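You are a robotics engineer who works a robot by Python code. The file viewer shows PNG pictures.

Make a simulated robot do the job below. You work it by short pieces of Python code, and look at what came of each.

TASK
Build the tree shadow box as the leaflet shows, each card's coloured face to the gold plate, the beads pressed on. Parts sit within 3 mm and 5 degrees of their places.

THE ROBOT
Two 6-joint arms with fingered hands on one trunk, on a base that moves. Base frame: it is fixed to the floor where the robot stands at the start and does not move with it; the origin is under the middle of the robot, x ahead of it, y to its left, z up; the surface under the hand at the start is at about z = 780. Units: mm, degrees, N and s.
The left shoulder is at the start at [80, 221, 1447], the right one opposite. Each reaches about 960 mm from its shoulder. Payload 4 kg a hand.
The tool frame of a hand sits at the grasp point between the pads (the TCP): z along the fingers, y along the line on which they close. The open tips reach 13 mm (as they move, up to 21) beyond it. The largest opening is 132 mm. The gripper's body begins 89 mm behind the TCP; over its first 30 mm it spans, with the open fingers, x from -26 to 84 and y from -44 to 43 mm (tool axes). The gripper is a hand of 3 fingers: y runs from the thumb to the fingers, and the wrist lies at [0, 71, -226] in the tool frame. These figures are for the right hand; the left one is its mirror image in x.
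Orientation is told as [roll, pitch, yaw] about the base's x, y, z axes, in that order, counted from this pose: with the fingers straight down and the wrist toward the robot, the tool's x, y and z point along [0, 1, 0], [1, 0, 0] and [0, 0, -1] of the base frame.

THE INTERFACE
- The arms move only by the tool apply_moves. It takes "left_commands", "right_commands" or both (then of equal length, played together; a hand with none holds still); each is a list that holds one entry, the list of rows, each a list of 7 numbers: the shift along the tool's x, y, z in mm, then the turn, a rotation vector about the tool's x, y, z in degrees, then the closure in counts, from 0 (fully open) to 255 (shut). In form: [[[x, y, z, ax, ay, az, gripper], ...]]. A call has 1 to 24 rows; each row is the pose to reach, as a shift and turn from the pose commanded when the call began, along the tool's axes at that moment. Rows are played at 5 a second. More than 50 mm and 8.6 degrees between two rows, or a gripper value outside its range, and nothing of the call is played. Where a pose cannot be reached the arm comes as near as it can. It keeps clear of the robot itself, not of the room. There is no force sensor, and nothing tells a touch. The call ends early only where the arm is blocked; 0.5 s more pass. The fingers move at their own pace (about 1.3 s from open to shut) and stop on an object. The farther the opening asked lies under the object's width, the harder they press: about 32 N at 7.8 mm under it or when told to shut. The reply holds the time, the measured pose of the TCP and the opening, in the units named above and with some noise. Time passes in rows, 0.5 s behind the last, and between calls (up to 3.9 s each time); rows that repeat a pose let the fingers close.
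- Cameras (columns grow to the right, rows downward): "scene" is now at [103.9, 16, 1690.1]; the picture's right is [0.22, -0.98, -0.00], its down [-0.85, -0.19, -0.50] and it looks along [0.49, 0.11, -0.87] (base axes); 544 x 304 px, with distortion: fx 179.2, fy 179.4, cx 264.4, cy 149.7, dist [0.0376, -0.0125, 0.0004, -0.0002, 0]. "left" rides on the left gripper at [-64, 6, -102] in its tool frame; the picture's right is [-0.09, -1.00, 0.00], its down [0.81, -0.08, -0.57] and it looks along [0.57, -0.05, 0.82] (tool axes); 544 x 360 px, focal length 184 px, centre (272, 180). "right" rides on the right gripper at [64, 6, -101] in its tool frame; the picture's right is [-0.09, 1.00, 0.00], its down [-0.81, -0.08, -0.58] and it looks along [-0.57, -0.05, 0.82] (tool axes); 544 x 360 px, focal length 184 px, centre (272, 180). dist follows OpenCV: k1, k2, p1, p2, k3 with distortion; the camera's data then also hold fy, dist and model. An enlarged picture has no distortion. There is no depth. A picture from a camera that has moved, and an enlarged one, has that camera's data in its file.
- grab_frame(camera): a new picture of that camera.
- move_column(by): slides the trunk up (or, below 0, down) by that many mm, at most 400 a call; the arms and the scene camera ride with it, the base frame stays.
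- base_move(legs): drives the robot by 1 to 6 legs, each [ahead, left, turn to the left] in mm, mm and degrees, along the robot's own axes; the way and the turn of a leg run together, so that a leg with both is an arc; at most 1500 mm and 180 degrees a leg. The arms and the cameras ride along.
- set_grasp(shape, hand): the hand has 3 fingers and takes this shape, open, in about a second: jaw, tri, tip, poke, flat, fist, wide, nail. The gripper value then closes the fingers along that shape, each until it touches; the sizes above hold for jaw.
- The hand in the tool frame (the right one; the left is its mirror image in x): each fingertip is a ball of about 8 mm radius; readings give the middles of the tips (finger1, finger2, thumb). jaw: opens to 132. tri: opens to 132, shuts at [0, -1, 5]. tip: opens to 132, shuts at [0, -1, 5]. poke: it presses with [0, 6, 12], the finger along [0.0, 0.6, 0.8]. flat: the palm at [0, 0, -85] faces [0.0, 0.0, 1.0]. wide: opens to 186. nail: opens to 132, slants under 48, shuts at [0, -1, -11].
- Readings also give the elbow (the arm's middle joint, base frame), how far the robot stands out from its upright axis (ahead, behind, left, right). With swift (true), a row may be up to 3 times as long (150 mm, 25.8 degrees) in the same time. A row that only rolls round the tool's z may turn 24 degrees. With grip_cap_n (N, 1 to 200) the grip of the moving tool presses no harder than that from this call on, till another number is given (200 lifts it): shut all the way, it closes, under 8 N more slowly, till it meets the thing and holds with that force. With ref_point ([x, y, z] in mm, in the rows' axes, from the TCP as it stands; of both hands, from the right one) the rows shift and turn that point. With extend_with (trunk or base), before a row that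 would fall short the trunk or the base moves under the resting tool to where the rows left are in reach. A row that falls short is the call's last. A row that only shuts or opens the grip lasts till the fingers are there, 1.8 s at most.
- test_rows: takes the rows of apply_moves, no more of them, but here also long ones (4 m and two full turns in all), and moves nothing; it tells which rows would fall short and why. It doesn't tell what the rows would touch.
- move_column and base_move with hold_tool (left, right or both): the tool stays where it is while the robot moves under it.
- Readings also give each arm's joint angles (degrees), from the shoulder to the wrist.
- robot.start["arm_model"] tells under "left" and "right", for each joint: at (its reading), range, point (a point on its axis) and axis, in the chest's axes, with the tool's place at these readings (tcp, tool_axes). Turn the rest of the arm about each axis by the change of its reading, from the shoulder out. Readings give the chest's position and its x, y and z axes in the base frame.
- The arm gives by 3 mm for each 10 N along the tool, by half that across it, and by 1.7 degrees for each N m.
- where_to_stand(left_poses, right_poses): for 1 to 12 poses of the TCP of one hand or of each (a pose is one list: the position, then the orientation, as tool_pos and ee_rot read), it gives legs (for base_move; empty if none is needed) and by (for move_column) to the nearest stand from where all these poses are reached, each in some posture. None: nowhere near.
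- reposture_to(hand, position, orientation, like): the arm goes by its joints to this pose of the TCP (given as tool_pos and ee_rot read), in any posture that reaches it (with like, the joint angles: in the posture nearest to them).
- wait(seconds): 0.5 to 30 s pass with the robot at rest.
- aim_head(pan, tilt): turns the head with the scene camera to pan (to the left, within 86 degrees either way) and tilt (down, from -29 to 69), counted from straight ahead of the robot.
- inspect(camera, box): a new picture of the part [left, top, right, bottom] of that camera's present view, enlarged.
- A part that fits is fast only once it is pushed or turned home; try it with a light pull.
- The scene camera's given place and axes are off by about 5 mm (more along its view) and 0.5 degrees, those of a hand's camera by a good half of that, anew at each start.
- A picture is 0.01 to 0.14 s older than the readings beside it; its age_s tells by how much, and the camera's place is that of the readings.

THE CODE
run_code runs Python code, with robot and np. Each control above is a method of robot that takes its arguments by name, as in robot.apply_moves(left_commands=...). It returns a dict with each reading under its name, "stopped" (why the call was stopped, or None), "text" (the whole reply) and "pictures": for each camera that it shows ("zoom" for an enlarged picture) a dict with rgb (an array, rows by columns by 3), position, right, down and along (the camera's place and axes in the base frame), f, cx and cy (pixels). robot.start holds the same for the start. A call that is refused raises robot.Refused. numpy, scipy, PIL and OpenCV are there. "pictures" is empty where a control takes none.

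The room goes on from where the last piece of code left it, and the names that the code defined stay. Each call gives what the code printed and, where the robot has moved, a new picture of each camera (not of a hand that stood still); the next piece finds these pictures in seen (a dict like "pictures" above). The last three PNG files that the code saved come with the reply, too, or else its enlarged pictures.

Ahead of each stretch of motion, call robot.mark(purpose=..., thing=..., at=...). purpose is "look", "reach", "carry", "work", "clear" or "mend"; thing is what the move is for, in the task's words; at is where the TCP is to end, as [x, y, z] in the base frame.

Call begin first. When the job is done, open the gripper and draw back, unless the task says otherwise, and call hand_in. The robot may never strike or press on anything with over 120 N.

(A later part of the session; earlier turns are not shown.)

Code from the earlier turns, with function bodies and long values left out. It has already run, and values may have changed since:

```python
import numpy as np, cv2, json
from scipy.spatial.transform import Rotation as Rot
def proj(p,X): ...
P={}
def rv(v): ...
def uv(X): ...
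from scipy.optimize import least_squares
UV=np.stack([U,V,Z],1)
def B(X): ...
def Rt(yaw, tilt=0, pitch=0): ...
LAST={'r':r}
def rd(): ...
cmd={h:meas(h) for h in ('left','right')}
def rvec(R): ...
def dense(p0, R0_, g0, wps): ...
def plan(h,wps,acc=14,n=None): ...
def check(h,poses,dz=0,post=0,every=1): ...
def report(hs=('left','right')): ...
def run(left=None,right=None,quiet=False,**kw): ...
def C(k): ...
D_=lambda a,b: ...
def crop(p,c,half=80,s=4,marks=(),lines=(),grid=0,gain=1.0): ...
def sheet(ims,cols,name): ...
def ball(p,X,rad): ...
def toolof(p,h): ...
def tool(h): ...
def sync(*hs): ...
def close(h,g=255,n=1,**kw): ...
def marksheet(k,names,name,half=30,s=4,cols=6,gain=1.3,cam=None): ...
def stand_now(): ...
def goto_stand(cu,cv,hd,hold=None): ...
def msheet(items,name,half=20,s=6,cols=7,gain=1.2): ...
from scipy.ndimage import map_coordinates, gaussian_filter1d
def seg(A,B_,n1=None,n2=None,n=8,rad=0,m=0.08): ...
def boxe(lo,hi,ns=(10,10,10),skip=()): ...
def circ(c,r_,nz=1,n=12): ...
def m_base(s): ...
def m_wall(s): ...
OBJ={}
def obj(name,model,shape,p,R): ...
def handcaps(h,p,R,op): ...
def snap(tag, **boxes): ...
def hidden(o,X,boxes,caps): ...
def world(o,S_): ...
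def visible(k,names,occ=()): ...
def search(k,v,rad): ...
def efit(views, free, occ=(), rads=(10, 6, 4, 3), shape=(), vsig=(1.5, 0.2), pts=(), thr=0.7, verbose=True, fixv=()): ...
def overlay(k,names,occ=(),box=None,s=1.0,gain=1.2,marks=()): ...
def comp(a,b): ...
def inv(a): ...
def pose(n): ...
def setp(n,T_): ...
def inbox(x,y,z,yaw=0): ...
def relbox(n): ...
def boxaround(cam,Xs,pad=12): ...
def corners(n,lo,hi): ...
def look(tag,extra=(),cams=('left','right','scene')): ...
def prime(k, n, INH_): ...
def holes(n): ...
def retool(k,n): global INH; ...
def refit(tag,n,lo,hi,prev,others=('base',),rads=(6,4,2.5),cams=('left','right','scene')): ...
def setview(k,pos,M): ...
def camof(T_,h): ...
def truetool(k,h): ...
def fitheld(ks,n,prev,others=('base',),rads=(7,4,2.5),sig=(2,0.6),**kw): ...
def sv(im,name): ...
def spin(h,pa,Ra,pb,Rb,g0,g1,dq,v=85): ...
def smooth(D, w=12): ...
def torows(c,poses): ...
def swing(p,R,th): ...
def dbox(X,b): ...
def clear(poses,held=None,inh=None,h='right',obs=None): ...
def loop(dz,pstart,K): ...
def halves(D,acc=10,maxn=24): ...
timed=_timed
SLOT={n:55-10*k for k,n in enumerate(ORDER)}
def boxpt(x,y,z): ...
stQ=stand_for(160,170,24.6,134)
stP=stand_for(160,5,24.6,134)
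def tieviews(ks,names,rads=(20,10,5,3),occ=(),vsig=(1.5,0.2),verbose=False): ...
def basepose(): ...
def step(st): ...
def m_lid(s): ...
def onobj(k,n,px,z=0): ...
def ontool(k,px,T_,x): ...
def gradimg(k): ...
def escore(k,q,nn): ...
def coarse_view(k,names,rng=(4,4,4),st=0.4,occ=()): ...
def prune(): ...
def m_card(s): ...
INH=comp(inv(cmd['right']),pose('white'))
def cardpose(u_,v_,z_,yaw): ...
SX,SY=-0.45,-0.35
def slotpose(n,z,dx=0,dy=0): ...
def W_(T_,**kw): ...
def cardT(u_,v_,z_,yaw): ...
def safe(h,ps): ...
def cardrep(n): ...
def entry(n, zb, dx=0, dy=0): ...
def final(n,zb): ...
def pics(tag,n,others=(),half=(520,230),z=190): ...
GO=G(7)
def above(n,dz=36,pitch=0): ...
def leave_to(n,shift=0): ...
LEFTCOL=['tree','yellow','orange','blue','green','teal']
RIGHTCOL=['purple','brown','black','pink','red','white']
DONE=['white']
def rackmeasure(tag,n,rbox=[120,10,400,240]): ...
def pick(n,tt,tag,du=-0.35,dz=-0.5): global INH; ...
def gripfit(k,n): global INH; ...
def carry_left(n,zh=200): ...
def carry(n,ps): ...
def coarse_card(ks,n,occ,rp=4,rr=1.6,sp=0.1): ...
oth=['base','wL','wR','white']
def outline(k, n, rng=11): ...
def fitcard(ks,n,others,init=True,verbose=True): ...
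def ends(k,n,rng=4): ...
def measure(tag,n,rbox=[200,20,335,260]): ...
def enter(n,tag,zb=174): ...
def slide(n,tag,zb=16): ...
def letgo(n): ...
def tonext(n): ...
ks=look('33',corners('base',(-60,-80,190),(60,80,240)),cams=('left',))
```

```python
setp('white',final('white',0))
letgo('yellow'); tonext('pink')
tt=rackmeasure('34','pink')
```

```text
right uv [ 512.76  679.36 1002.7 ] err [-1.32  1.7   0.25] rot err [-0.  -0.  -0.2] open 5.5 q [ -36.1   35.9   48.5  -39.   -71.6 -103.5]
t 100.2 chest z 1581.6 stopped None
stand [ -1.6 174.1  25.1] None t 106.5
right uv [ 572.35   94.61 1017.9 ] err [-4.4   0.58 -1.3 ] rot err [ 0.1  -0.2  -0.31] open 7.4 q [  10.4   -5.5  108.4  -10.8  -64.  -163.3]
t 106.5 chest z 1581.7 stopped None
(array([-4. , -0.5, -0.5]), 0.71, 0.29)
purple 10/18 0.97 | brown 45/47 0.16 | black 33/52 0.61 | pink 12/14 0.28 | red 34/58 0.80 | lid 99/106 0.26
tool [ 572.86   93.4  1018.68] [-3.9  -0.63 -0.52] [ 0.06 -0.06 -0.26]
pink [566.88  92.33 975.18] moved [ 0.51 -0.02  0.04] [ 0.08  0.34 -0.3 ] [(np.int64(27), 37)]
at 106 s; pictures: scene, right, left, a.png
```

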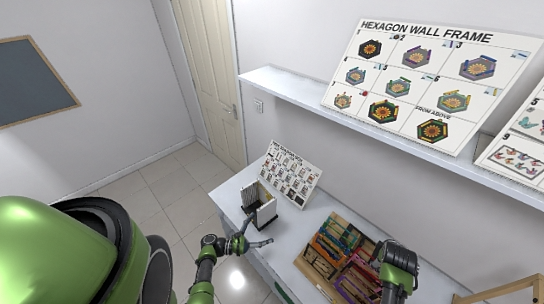

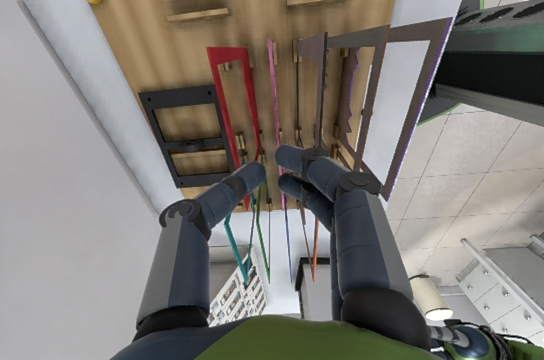

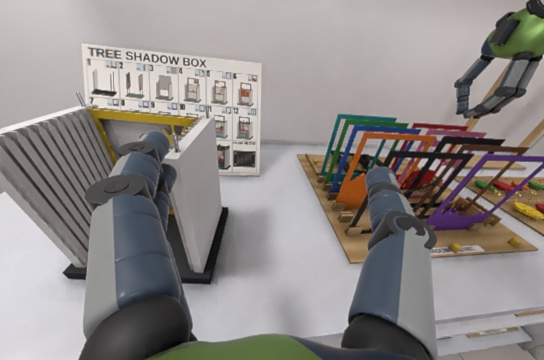

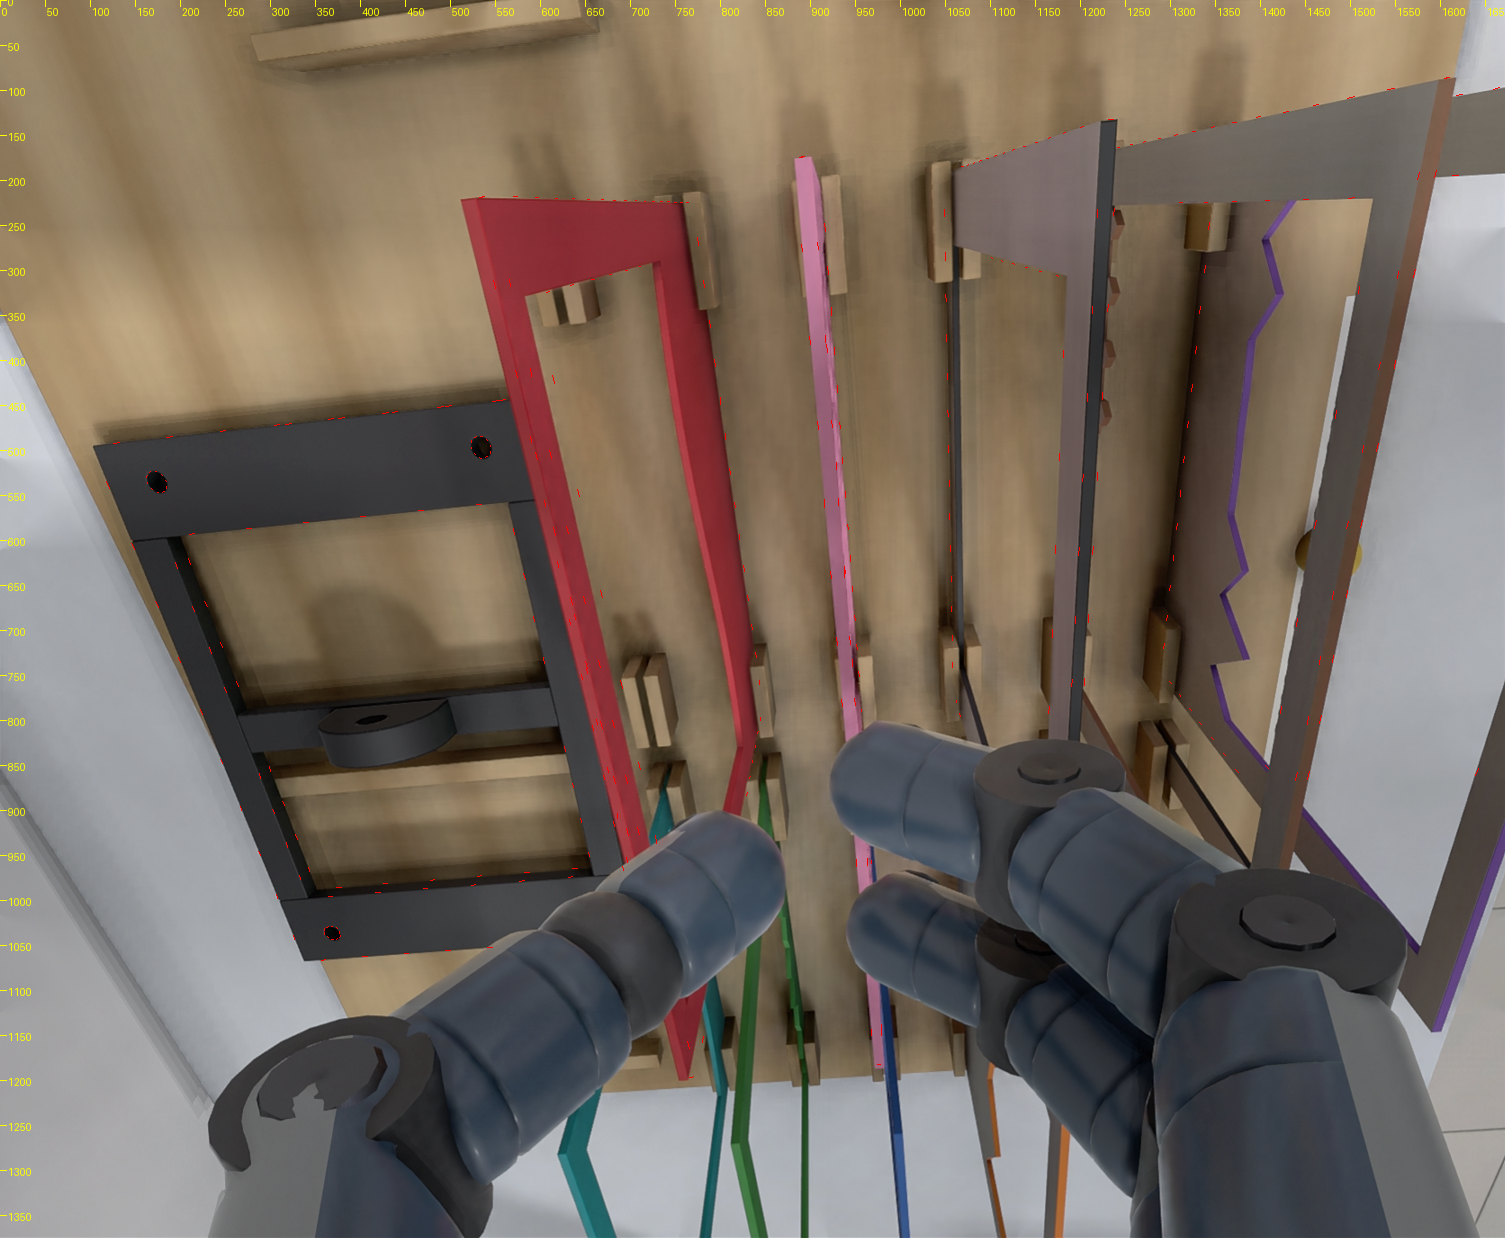

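```python
INH0=(np.array([0,0.8,-3.0]),Rot.from_euler('xyz',[179.85,10.4,-89.85],degrees=True).as_matrix())
def pick(n,tt,tag,du=-0.35,dz=-0.3):
    global INH
    cmd['right']=tt; q=uv(OBJ[n]['p']); g=np.array([q[0]+du,q[1],975.2+dz])
    ps=plan('right',[dict(p=B(g+[0,0,18]),R=Rt(179.7),v=14,r=6),dict(p=B(g),v=8)],acc=7); safe('right',ps)
    run(right=ps,quiet=True); close('right',255); print(rd()['right_fingertips'])
    k=snap(tag,right=[200,20,335,260])[0]; setview(k,*camof(cmd['right'],'right'))
    setp(n,comp(cmd['right'],(np.array([0,0.4,-3.0]),Rot.from_euler('xyz',[180,1,-90],degrees=True).as_matrix())))
    gripfit(k,n); sv(overlay(k,[n],s=0.6),'a.png')
pick('pink',tt,'35')
def lift_right(n,z=1194,yaw=-4):
    q=uv(OBJ[n]['p'])
    return plan('right',[W_(cardT(q[0],q[1],q[2]+16,-0.3),v=12,r=5),W_(cardT(q[0],q[1],q[2]+120,-1.5),v=40,r=30),W_(cardT(q[0],q[1],z,yaw),v=40)],acc=12)
ps=lift_right('pink'); safe('right',ps); check('right',ps,every=2)
```

```text
right uv [566.14  91.05 973.5 ] err [-0.38 -1.27 -1.4 ] rot err [ 0.1 -0.1  0.2] open 0.9 q [  10.5   -6.6  102.2  -11.2  -56.9 -162.5]
t 109.4 chest z 1582.4 stopped None
[[12.3, 5.6, 4.1], [-11.8, 6.0, 4.6], [-0.1, -7.3, 2.2]]
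[[338.0, 131.0], [473.0, 1341.0]]
inh [-0.99  0.29 -1.62] [179.99   0.96 -89.98] [(39, 51)]
0 [567  92 976] tilt 1 wrist [ 500   93 1204] low 964 d 509 ([10, -6, 102, -11, -59, -163], 9.3)
2 [567  92 983] tilt 5 wrist [ 516   92 1214] low 970 d 512 ([11, -4, 102, -9, -64, -164], 7.5)
4 [567  92 989] tilt 9 wrist [ 532   92 1223] low 975 d 517 ([12, -1, 101, -7, -69, -166], 6.1)
6 [ 567   92 1027] tilt 10 wrist [ 538   92 1262] low 1013 d 496 ([12, 0, 105, -7, -77, -167], 5.4)
8 [ 567   92 1102] tilt 10 wrist [ 538   92 1337] low 1089 d 451 ([12, 3, 115, -7, -90, -167], 4.9)
10 [ 567   92 1169] tilt 10 wrist [ 538   93 1404] low 1155 d 419 ([12, 8, 121, -8, -101, -167], 4.9)
12 [ 567   92 1192] tilt 10 wrist [ 538   94 1427] low 1179 d 410 ([12, 11, 123, -9, -105, -167], 4.8)
at 109 s; pictures: scene, right, a.png
```

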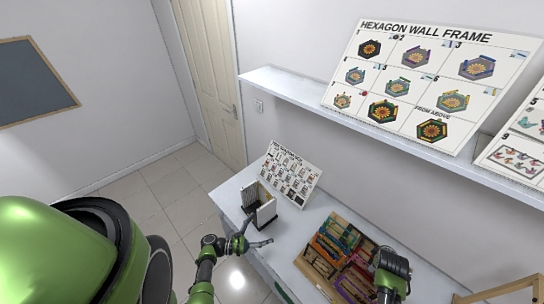

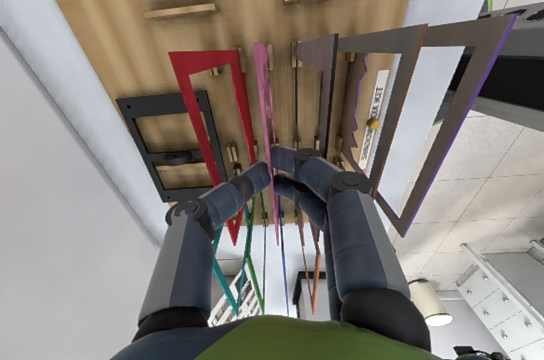

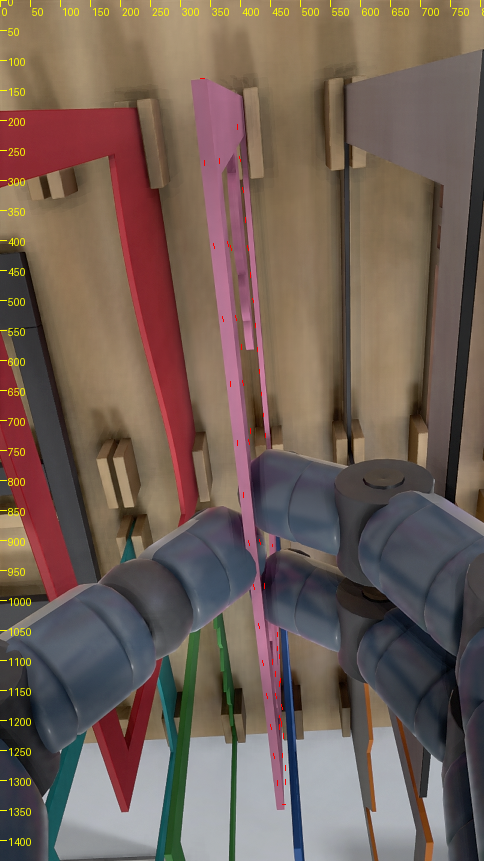

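```python
INH=(np.array([-1.0,0.7,-3.0]),INH0[1].copy()); setp('pink',(OBJ['pink']['p']+[0,0,1.4],OBJ['pink']['R']))
ps=lift_right('pink'); safe('right',ps); carry('pink',ps); step(stQ)
def rebase(tag,n):
    # after a side-step: find the hand from the box and the rack as its own camera sees them
    prune(); setp(n,comp(cmd['right'],INH)); k=look(tag,cams=('left',))[0]
    print(coarse_view(k,['base','wL','wR'],occ=DONE,rng=(7,7,5),st=0.6)); tieviews([k],['base','wL','wR'],occ=DONE,rads=(8,4,3),vsig=(3,0.3))
    tl=truetool(k,'left'); print('left tool vs cmd',UV.T@(tl[0]-cmd['left'][0]),UV.T@rvec(tl[1]@cmd['left'][1].T)); return tl
tl=rebase('36','pink')
for kk in ['l26','l27','l28','l31','l32','l33']:
    t=truetool(kk,'left'); c=P[kk]['cmd']['left']; print(kk,uv(t[0]),UV.T@(t[0]-c[0]),UV.T@rvec(t[1]@c[1].T))
```

```text
right uv [ 565.67   92.89 1189.7 ] err [-0.65  0.57 -1.22] rot err [-0.09 -0.19 -0.07] open 0.6 q [  11.7    9.9  123.3   -8.5 -104.2 -167. ]
t 112.5 chest z 1582.4 stopped None
stand [ -5.1 335.   25.3] None t 114.8
right uv [ 563.5   254.53 1190.7 ] err [-0.6   0.87 -0.22] rot err [ 0.1  -0.21 -0.05] open 0.7 q [  11.7   10.   123.2   -8.5 -104.3 -167. ]
t 114.8 chest z 1581.7 stopped None
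(array([ 0.2, -0.4,  0.4]), 0.79, 0.27)
left tool vs cmd [1.41 1.32 1.07] [ 0.14 -0.11 -0.03]
l26 [ 331.45  693.66 1011.07] [1.99 2.12 1.07] [ 0.11 -0.11 -0.08]
l27 [ 331.74  695.13 1010.6 ] [2.27 3.59 0.6 ] [ 0.06 -0.11 -0.06]
l28 [ 331.66  695.24 1010.53] [2.2  3.7  0.53] [ 0.04 -0.13 -0.06]
l31 [ 331.57  694.88 1010.59] [2.11 3.34 0.59] [ 0.05 -0.11 -0.08]
l32 [ 331.47  694.88 1010.56] [2.   3.34 0.56] [ 0.05 -0.13 -0.06]
l33 [ 332.15  694.73 1010.47] [2.69 3.19 0.47] [ 0.04 -0.09 -0.07]
at 115 s; pictures: scene, right, left, 1371_zoom.png, 1372_zoom.png, 1373_zoom.png
```

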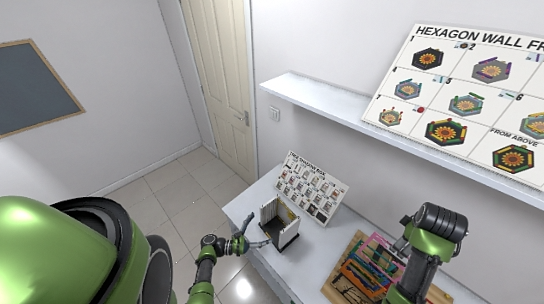

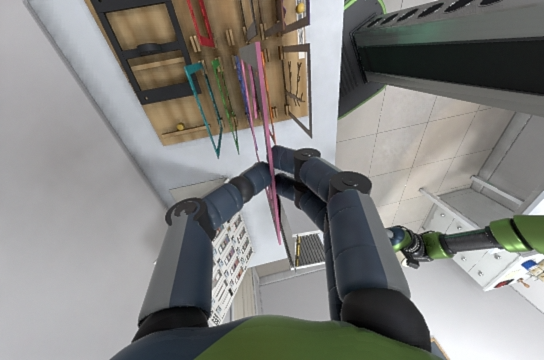

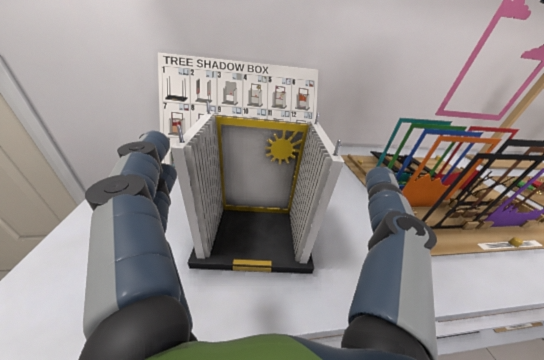

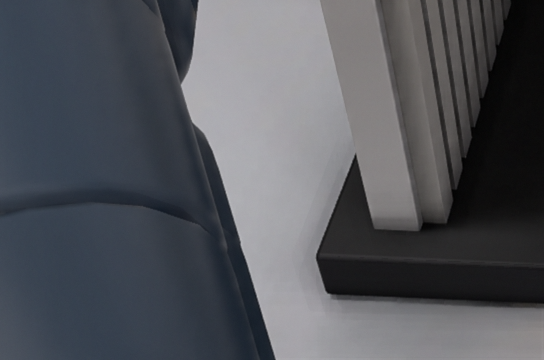

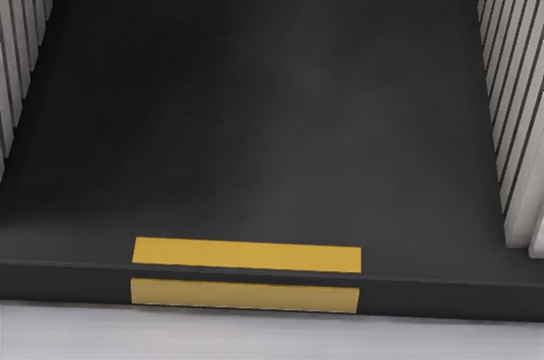

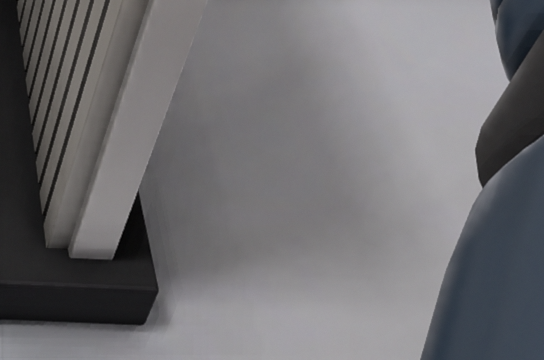

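```python
def carry_right(n,zh=200,dy=-1.5):
    q=uv(comp(cmd['right'],INH)[0]); s=uv(slotpose(n,0,0,dy)[0]); f=final(n,zh)
    return plan('right',[W_(cardT(q[0]+.55*(s[0]-q[0]),490,1211,-6),r=40),W_(cardT(s[0],s[1],1211,-6.71),r=12),W_(slotpose(n,zh+189.8,0,dy),v=10)],acc=12)
ps=carry_right('pink'); safe('right',ps); check('right',ps,every=3); run(right=ps)
ks=measure('37','pink')
```

```text
0 [ 563  260 1191] tilt 10 wrist [ 534  261 1426] low 1178 d 410 ([11, 10, 123, -9, -105, -167], 5.5)
3 [ 551  347 1198] tilt 10 wrist [ 522  349 1433] low 1184 d 426 ([-2, 14, 120, -16, -107, -157], 7.8)
6 [ 532  482 1207] tilt 10 wrist [ 503  484 1442] low 1193 d 483 ([-18, 22, 108, -23, -109, -143], 6.3)
9 [ 513  617 1208] tilt 10 wrist [ 484  619 1443] low 1194 d 569 ([-30, 34, 88, -27, -105, -130], 9.7)
12 [ 505  677 1193] tilt 10 wrist [ 476  680 1428] low 1179 d 617 ([-34, 40, 74, -27, -100, -123], 14.9)
13 [ 505  677 1187] tilt 10 wrist [ 476  680 1422] low 1173 d 619 ([-34, 40, 74, -27, -99, -123], 15.5)
right uv [ 503.88  678.94 1186.7 ] err [-0.79  1.67 -0.16] rot err [ 0.11 -0.11  0.01] open 0.5 q [ -33.8   39.5   74.7  -27.2  -99.4 -122.5]
t 118.9 chest z 1581.0 stopped None
[0.77, 0.82, 0.8] l/base 19/20 0.18 | l/wL 104/112 0.33 | l/wR 103/114 0.25 | s/base 19/23 0.24 | s/wL 101/106 0.16 | s/wR 88/92 0.26 | r/base 20/32 0.68 | r/wL 65/78 0.49 | r/wR 37/57 0.64
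tool [-1.03  0.46 -0.89] [ 0.06 -0.09  0.23]
outline n=52 in=46 med=0.06 ends [ 0.  -0.5 -0.2  2.6]
pink {'botL': [-0.75, 73.32, 199.31], 'botR': [-0.16, -76.47, 199.72], 'top': [-1.0, -1.06, 389.31]} angles [-0.16 -0.16  0.23]
l 30/32 0.23 | s 26/28 0.13 | r 58/64 0.23
inh [-1.14  0.63 -3.41] [179.66  10.54 -89.64]
pink {'botL': [-0.22, 73.35, 199.3], 'botR': [-0.15, -76.45, 199.71], 'top': [-0.94, -1.03, 389.3]} angles [-0.16 -0.23  0.03]
at 119 s; pictures: scene, right, a.png
```

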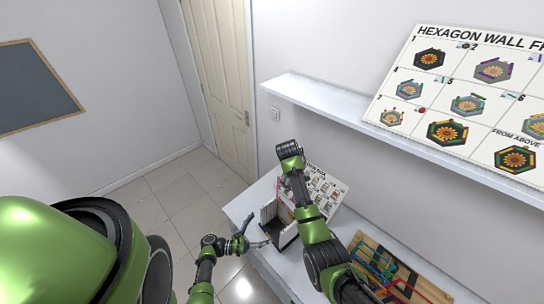

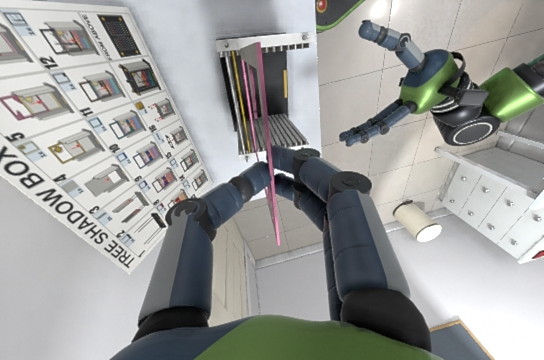

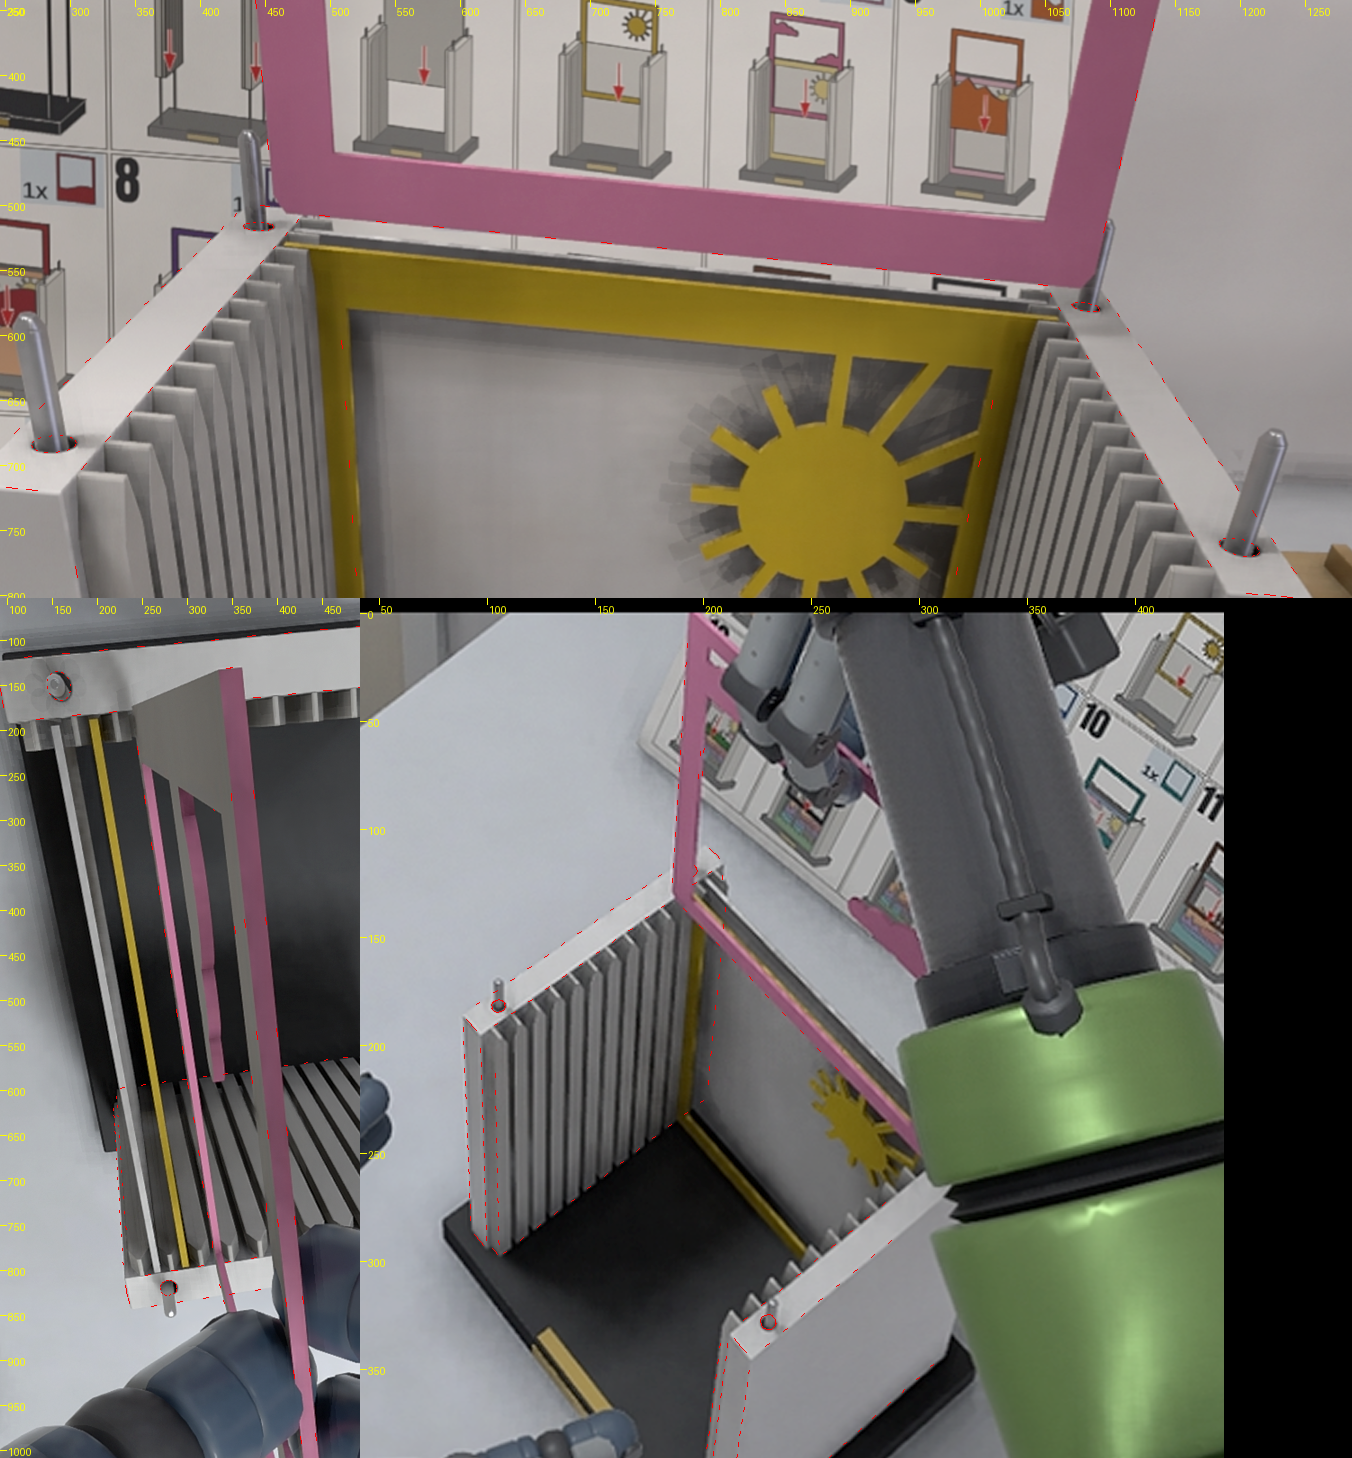

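```python
def entered(n,zb=174):
    o=OBJ[n]; Tb=inv(pose('base')); ok=True
    for sy in (-1,1):
        c=Tb[0]+Tb[1]@(o['p']+o['R']@np.array([0,sy*74.9,-189.8]))-[SLOT[n]+SX,SY+sy*74.9,zb]
        ok&=abs(c[0])<2 and abs(c[1])<1.8 and abs(c[2])<3
    return ok
def place(n,tag,tag2,nxt,tag3):
    enter(n,tag); measure(tag2,n)
    assert entered(n),'not entered'
    assert slide(n,tag2) is None
    letgo(n)
    if nxt: 
        tonext(nxt); import shutil; shutil.copy('a.png','b.png'); return rackmeasure(tag3,nxt)
tt=place('pink','37','38','orange','39')
```

```text
tool vs cmd [-1.03  0.46 -0.89] [ 0.06 -0.09  0.23] inh [-1.14  0.63 -3.41]
right uv [ 504.67  680.69 1160.  ] err [ 0.66  1.44 -0.46] rot err [ 0.05 -0.02 -0.22] open 0.1 q [ -33.8   38.7   71.7  -26.9  -96.  -120.8]
t 120.5 chest z 1581.0 stopped None
[0.75, 0.81, 0.81] l/base 19/20 0.17 | l/wL 96/104 0.35 | l/wR 94/105 0.25 | s/base 18/22 0.29 | s/wL 105/108 0.12 | s/wR 85/89 0.25 | r/base 19/31 0.69 | r/wL 59/70 0.38 | r/wR 39/55 0.70
tool [ 0.96 -0.07 -0.31] [-0.07  0.08 -0.01]
outline n=51 in=39 med=0.40 ends [-0.4  0.8  1.4  1.8]
pink {'botL': [-0.65, 74.98, 173.14], 'botR': [-0.4, -74.82, 173.55], 'top': [0.08, 0.6, 363.14]} angles [-0.16  0.19  0.09]
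l 27/33 0.43 | s 34/37 0.24 | r 43/47 0.37
inh [-1.12  0.53 -2.92] [179.7   10.19 -89.64]
pink {'botL': [-0.43, 74.81, 172.92], 'botR': [-0.4, -74.99, 173.43], 'top': [0.21, 0.56, 362.98]} angles [-0.2   0.19  0.01]
tool vs cmd [ 0.96 -0.07 -0.31] [-0.07  0.08 -0.01] inh [-1.12  0.53 -2.92]
right uv [ 503.92  680.81 1001.8 ] err [-0.24  2.06 -1.13] rot err [-0.11 -0.09 -0.2 ] open 8.0 q [ -37.7   34.8   50.4  -39.1  -73.3 -102.8]
t 124.2 chest z 1582.1 stopped None
right uv [ 527.94  263.57 1011.6 ] err [-0.47  0.95  0.4 ] rot err [-0.  -0.1 -0.2] open 7.9 q [   6.9  -11.5  112.9  -13.4  -63.5 -159.3]
t 128.2 chest z 1580.9 stopped None
(array([-2.5,  0.5,  0. ]), 0.71, 0.3)
tree 40/48 0.34 | orange 52/63 0.42 | blue 51/72 0.61 | green 45/64 0.36 | teal 49/55 0.39 | lid 30/30 0.19
tool [ 526.22  263.38 1010.74] [-2.18  0.76 -0.46] [-0.03  0.01 -0.27]
orange [528.38 262.57 975.27] moved [-0.02 -0.06  0.01] [-0.09 -0.91 -0.28] [(np.int64(71), 84)]
at 128 s; pictures: scene, right, b.png, a.png
```

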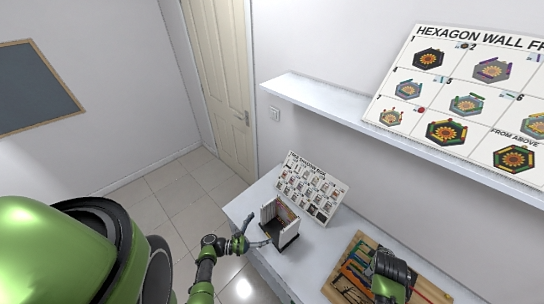

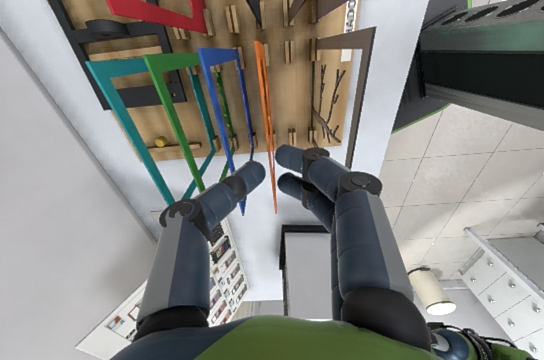

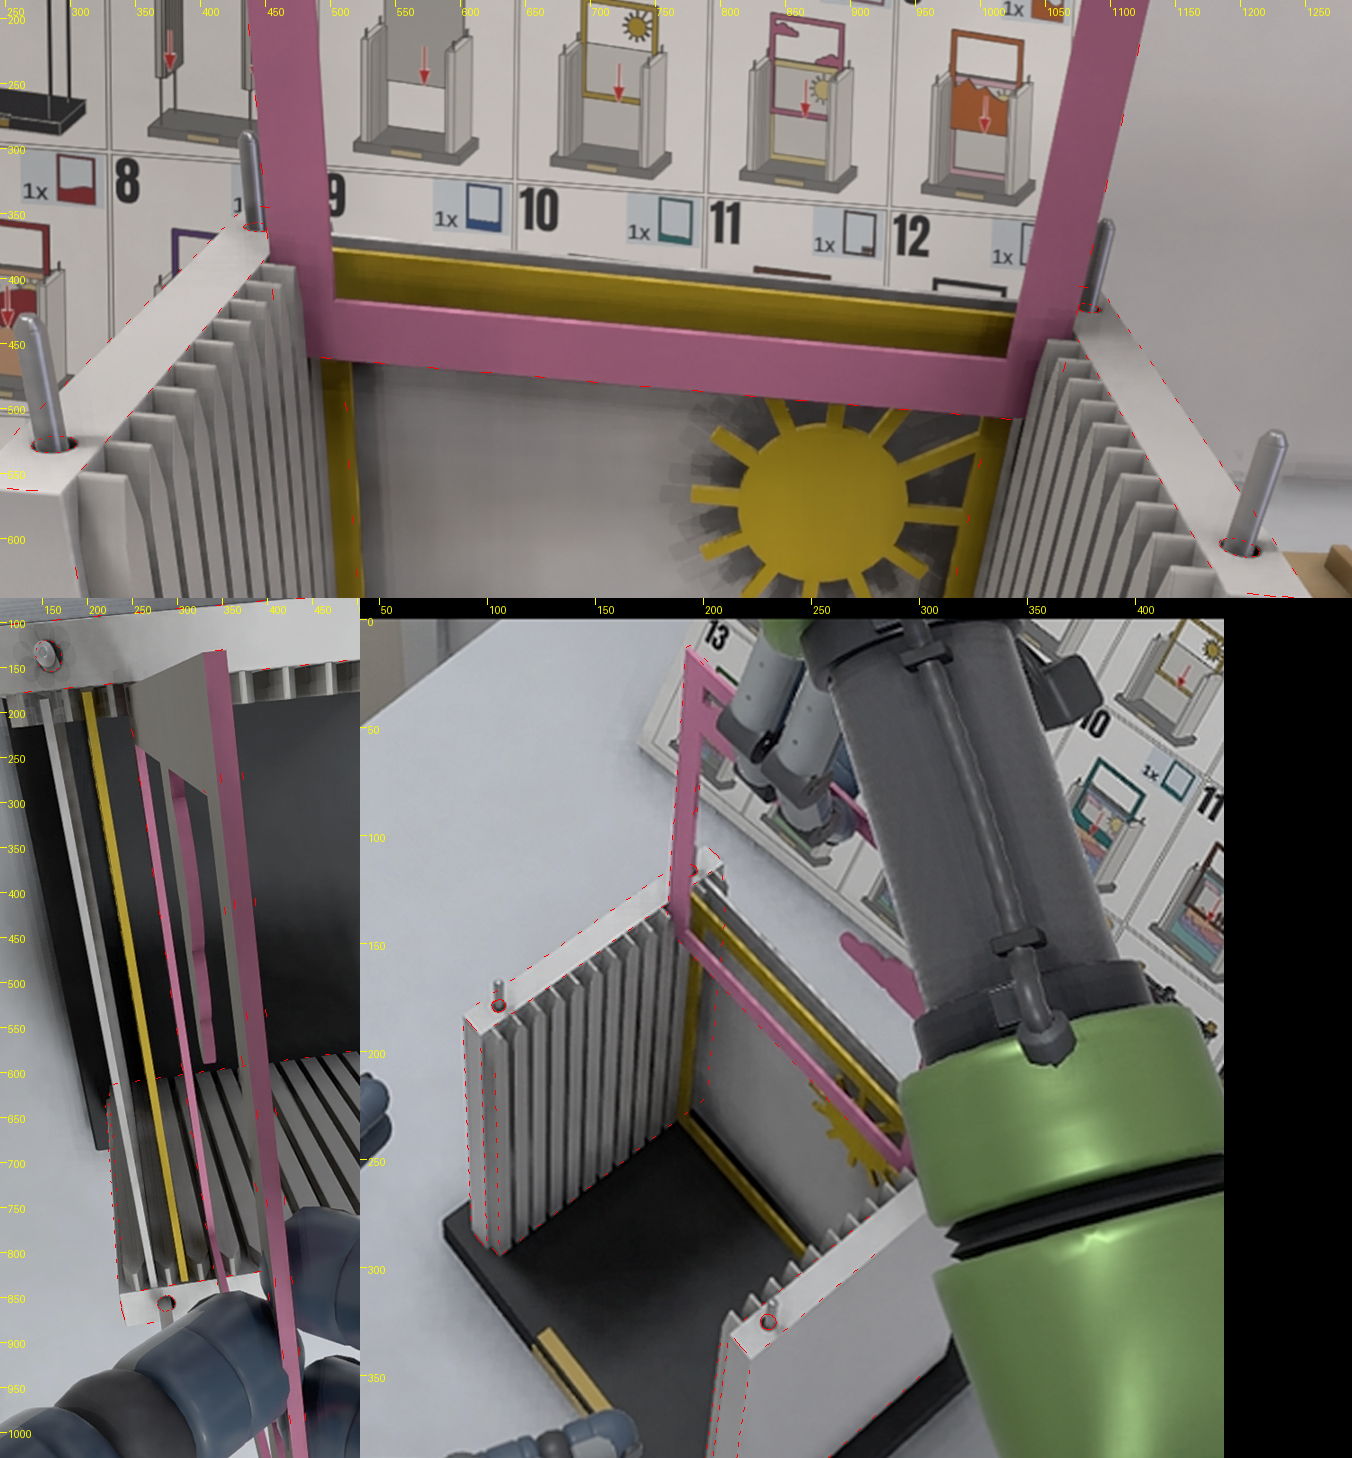

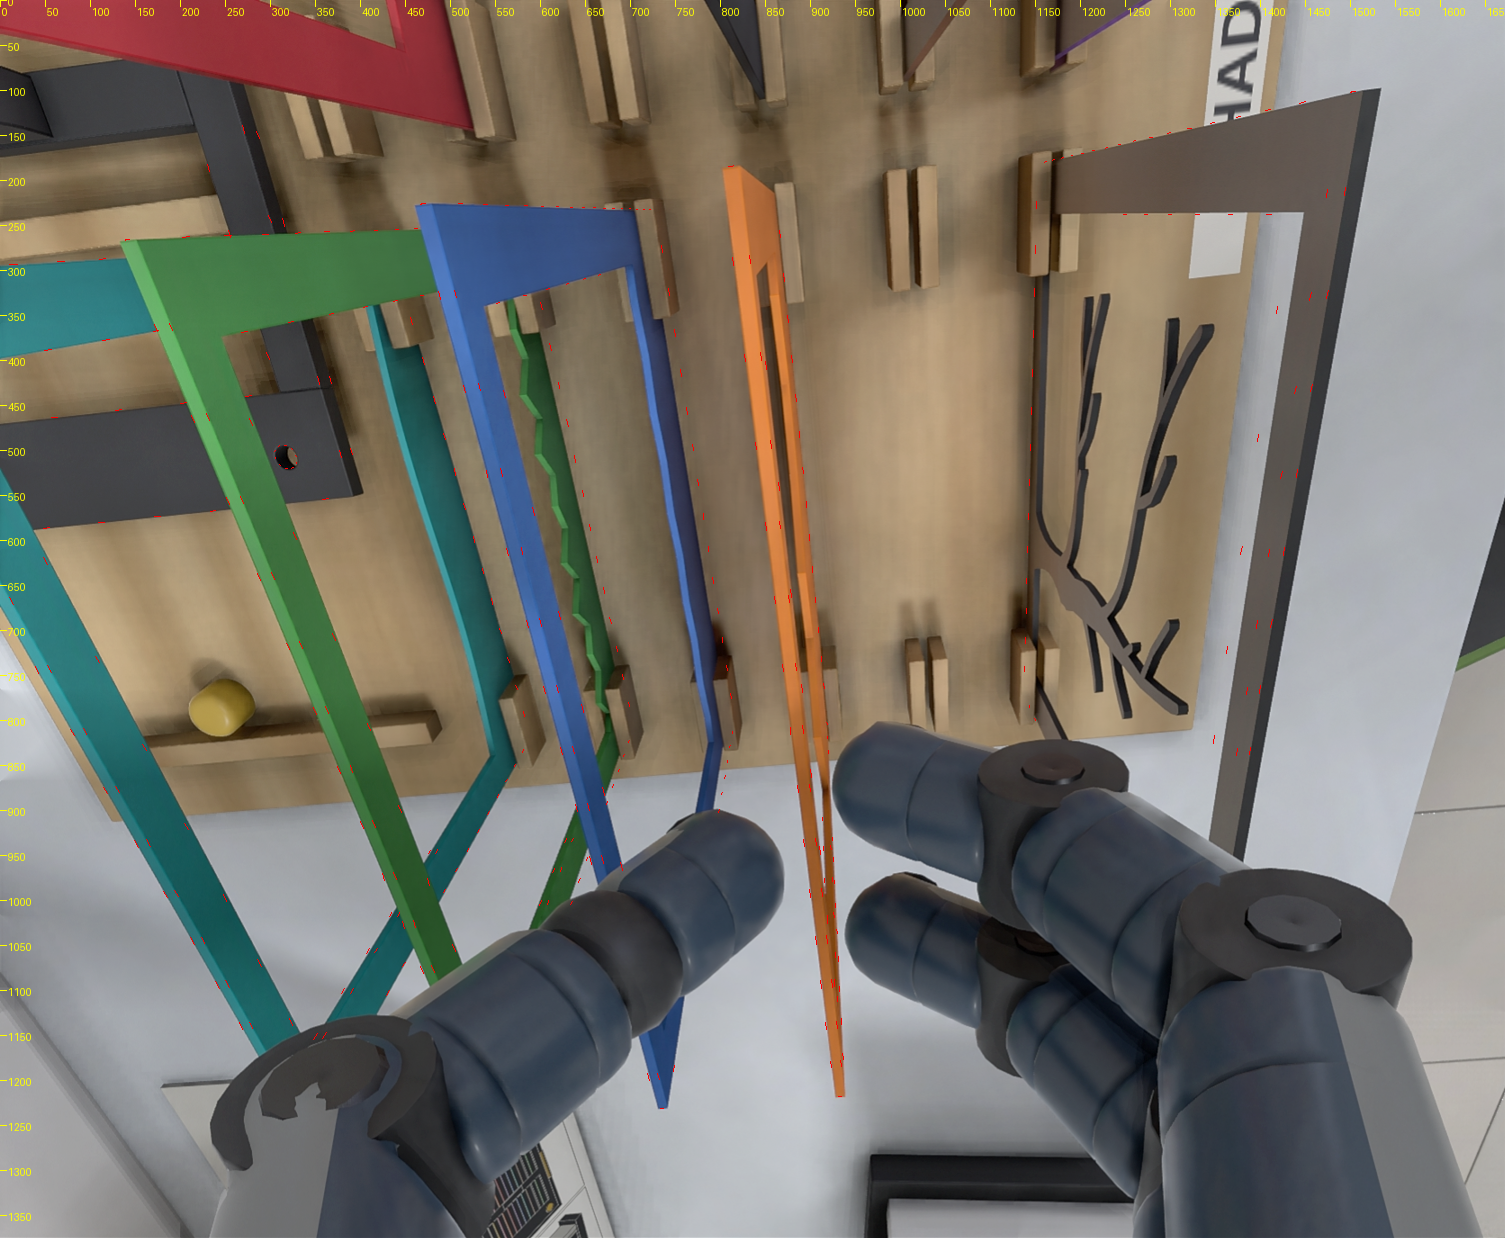

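```python
def gripcheck(k,n):
    global INH
    e=ends(k,n); R_,L_=e[0][3],e[1][3]; print('ends',np.round(R_),np.round(L_))
    assert abs(R_[0]-340)<14 and abs(R_[1]-125)<45 and abs(L_[0]-473)<12 and abs(L_[1]-1347)<25,'grip looks different'
    x=-(R_[1]-110)/20.; INH=(np.array([x,0.6,-3.1]),INH0[1].copy())
    setp(n,comp(cmd['right'],(np.array([x,0.4,-3.1]),Rot.from_euler('xyz',[180,1,-90],degrees=True).as_matrix())))
def pick(n,tt,tag,du=-0.35,dz=-0.3,dv=0.5):
    global INH
    cmd['right']=tt; q=uv(OBJ[n]['p']); g=np.array([q[0]+du,q[1]+dv,975.2+dz])
    ps=plan('right',[dict(p=B(g+[0,0,18]),R=Rt(179.7),v=14,r=6),dict(p=B(g),v=8)],acc=7); safe('right',ps)
    run(right=ps,quiet=True); close('right',255); print(rd()['right_fingertips'])
    k=snap(tag,right=[200,20,335,260])[0]; setview(k,*camof(cmd['right'],'right'))
    setp(n,comp(cmd['right'],(np.array([-0.5,0.4,-3.0]),Rot.from_euler('xyz',[180,1,-90],degrees=True).as_matrix())))
    sv(overlay(k,[n],s=0.6),'b.png'); gripcheck(k,n)
def above(n,dz=36,pitch=0):
    q=uv(OBJ[n]['p']); return B([q[0]+1.4,q[1]-0.5,975.2+dz]),Rt(179.7,0,pitch)
def fetch(n,tt,tag,tag2):
    pick(n,tt,tag)
    if n in LEFTCOL: ps=carry_left(n); safe('right',ps); carry(n,ps)
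    else:
        ps=lift_right(n); safe('right',ps); carry(n,ps); step(stQ); ps=carry_right(n,dy=0); safe('right',ps); run(right=ps)
    return measure(tag2,n)
ks=fetch('orange',tt,'40','41')
```

```text
right uv [528.81 264.21 975.2 ] err [0.78 1.14 0.3 ] rot err [-0.1  0.2  0.1] open 0.0 q [   7.   -11.3  106.8  -13.7  -57.7 -158.4]
t 130.6 chest z 1580.8 stopped None
[[11.3, 6.7, 5.3], [-12.1, 7.1, 5.1], [0.0, -6.6, 3.0]]
ends [334.  97.] [ 472. 1333.]
right uv [ 495.59  682.7  1187.2 ] err [0.59 1.1  0.42] rot err [ 0.18 -0.32  0.19] open 0.0 q [ -34.8   39.2   75.4  -27.5  -99.9 -122.1]
t 136.0 chest z 1580.9 stopped None
[0.74, 0.72, 0.73] l/base 7/18 1.23 | l/wL 93/105 0.46 | l/wR 84/107 0.45 | s/base 20/22 0.57 | s/wL 83/91 0.13 | s/wR 84/88 0.27 | r/base 21/31 0.53 | r/wL 65/68 0.26 | r/wR 39/53 0.64
tool [-0.8  -0.2   1.85] [ 0.04 -0.24  0.51]
outline n=52 in=51 med=0.26 ends [  0.4 -16.7  -0.6  -3.3]
orange {'botL': [-2.77, 73.85, 200.39], 'botR': [-1.64, -75.94, 200.21], 'top': [-1.01, -1.26, 390.1]} angles [0.07 0.36 0.43]
l 28/33 0.20 | s 22/25 0.69 | r 21/38 0.79
inh [ 1.7   0.65 -1.45] [179.9    9.99 -89.72]
orange {'botL': [-2.19, 73.87, 200.34], 'botR': [-1.21, -75.92, 200.11], 'top': [-1.1, -1.32, 390.03]} angles [0.09 0.18 0.38]
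at 136 s; pictures: scene, right, b.png, a.png
```

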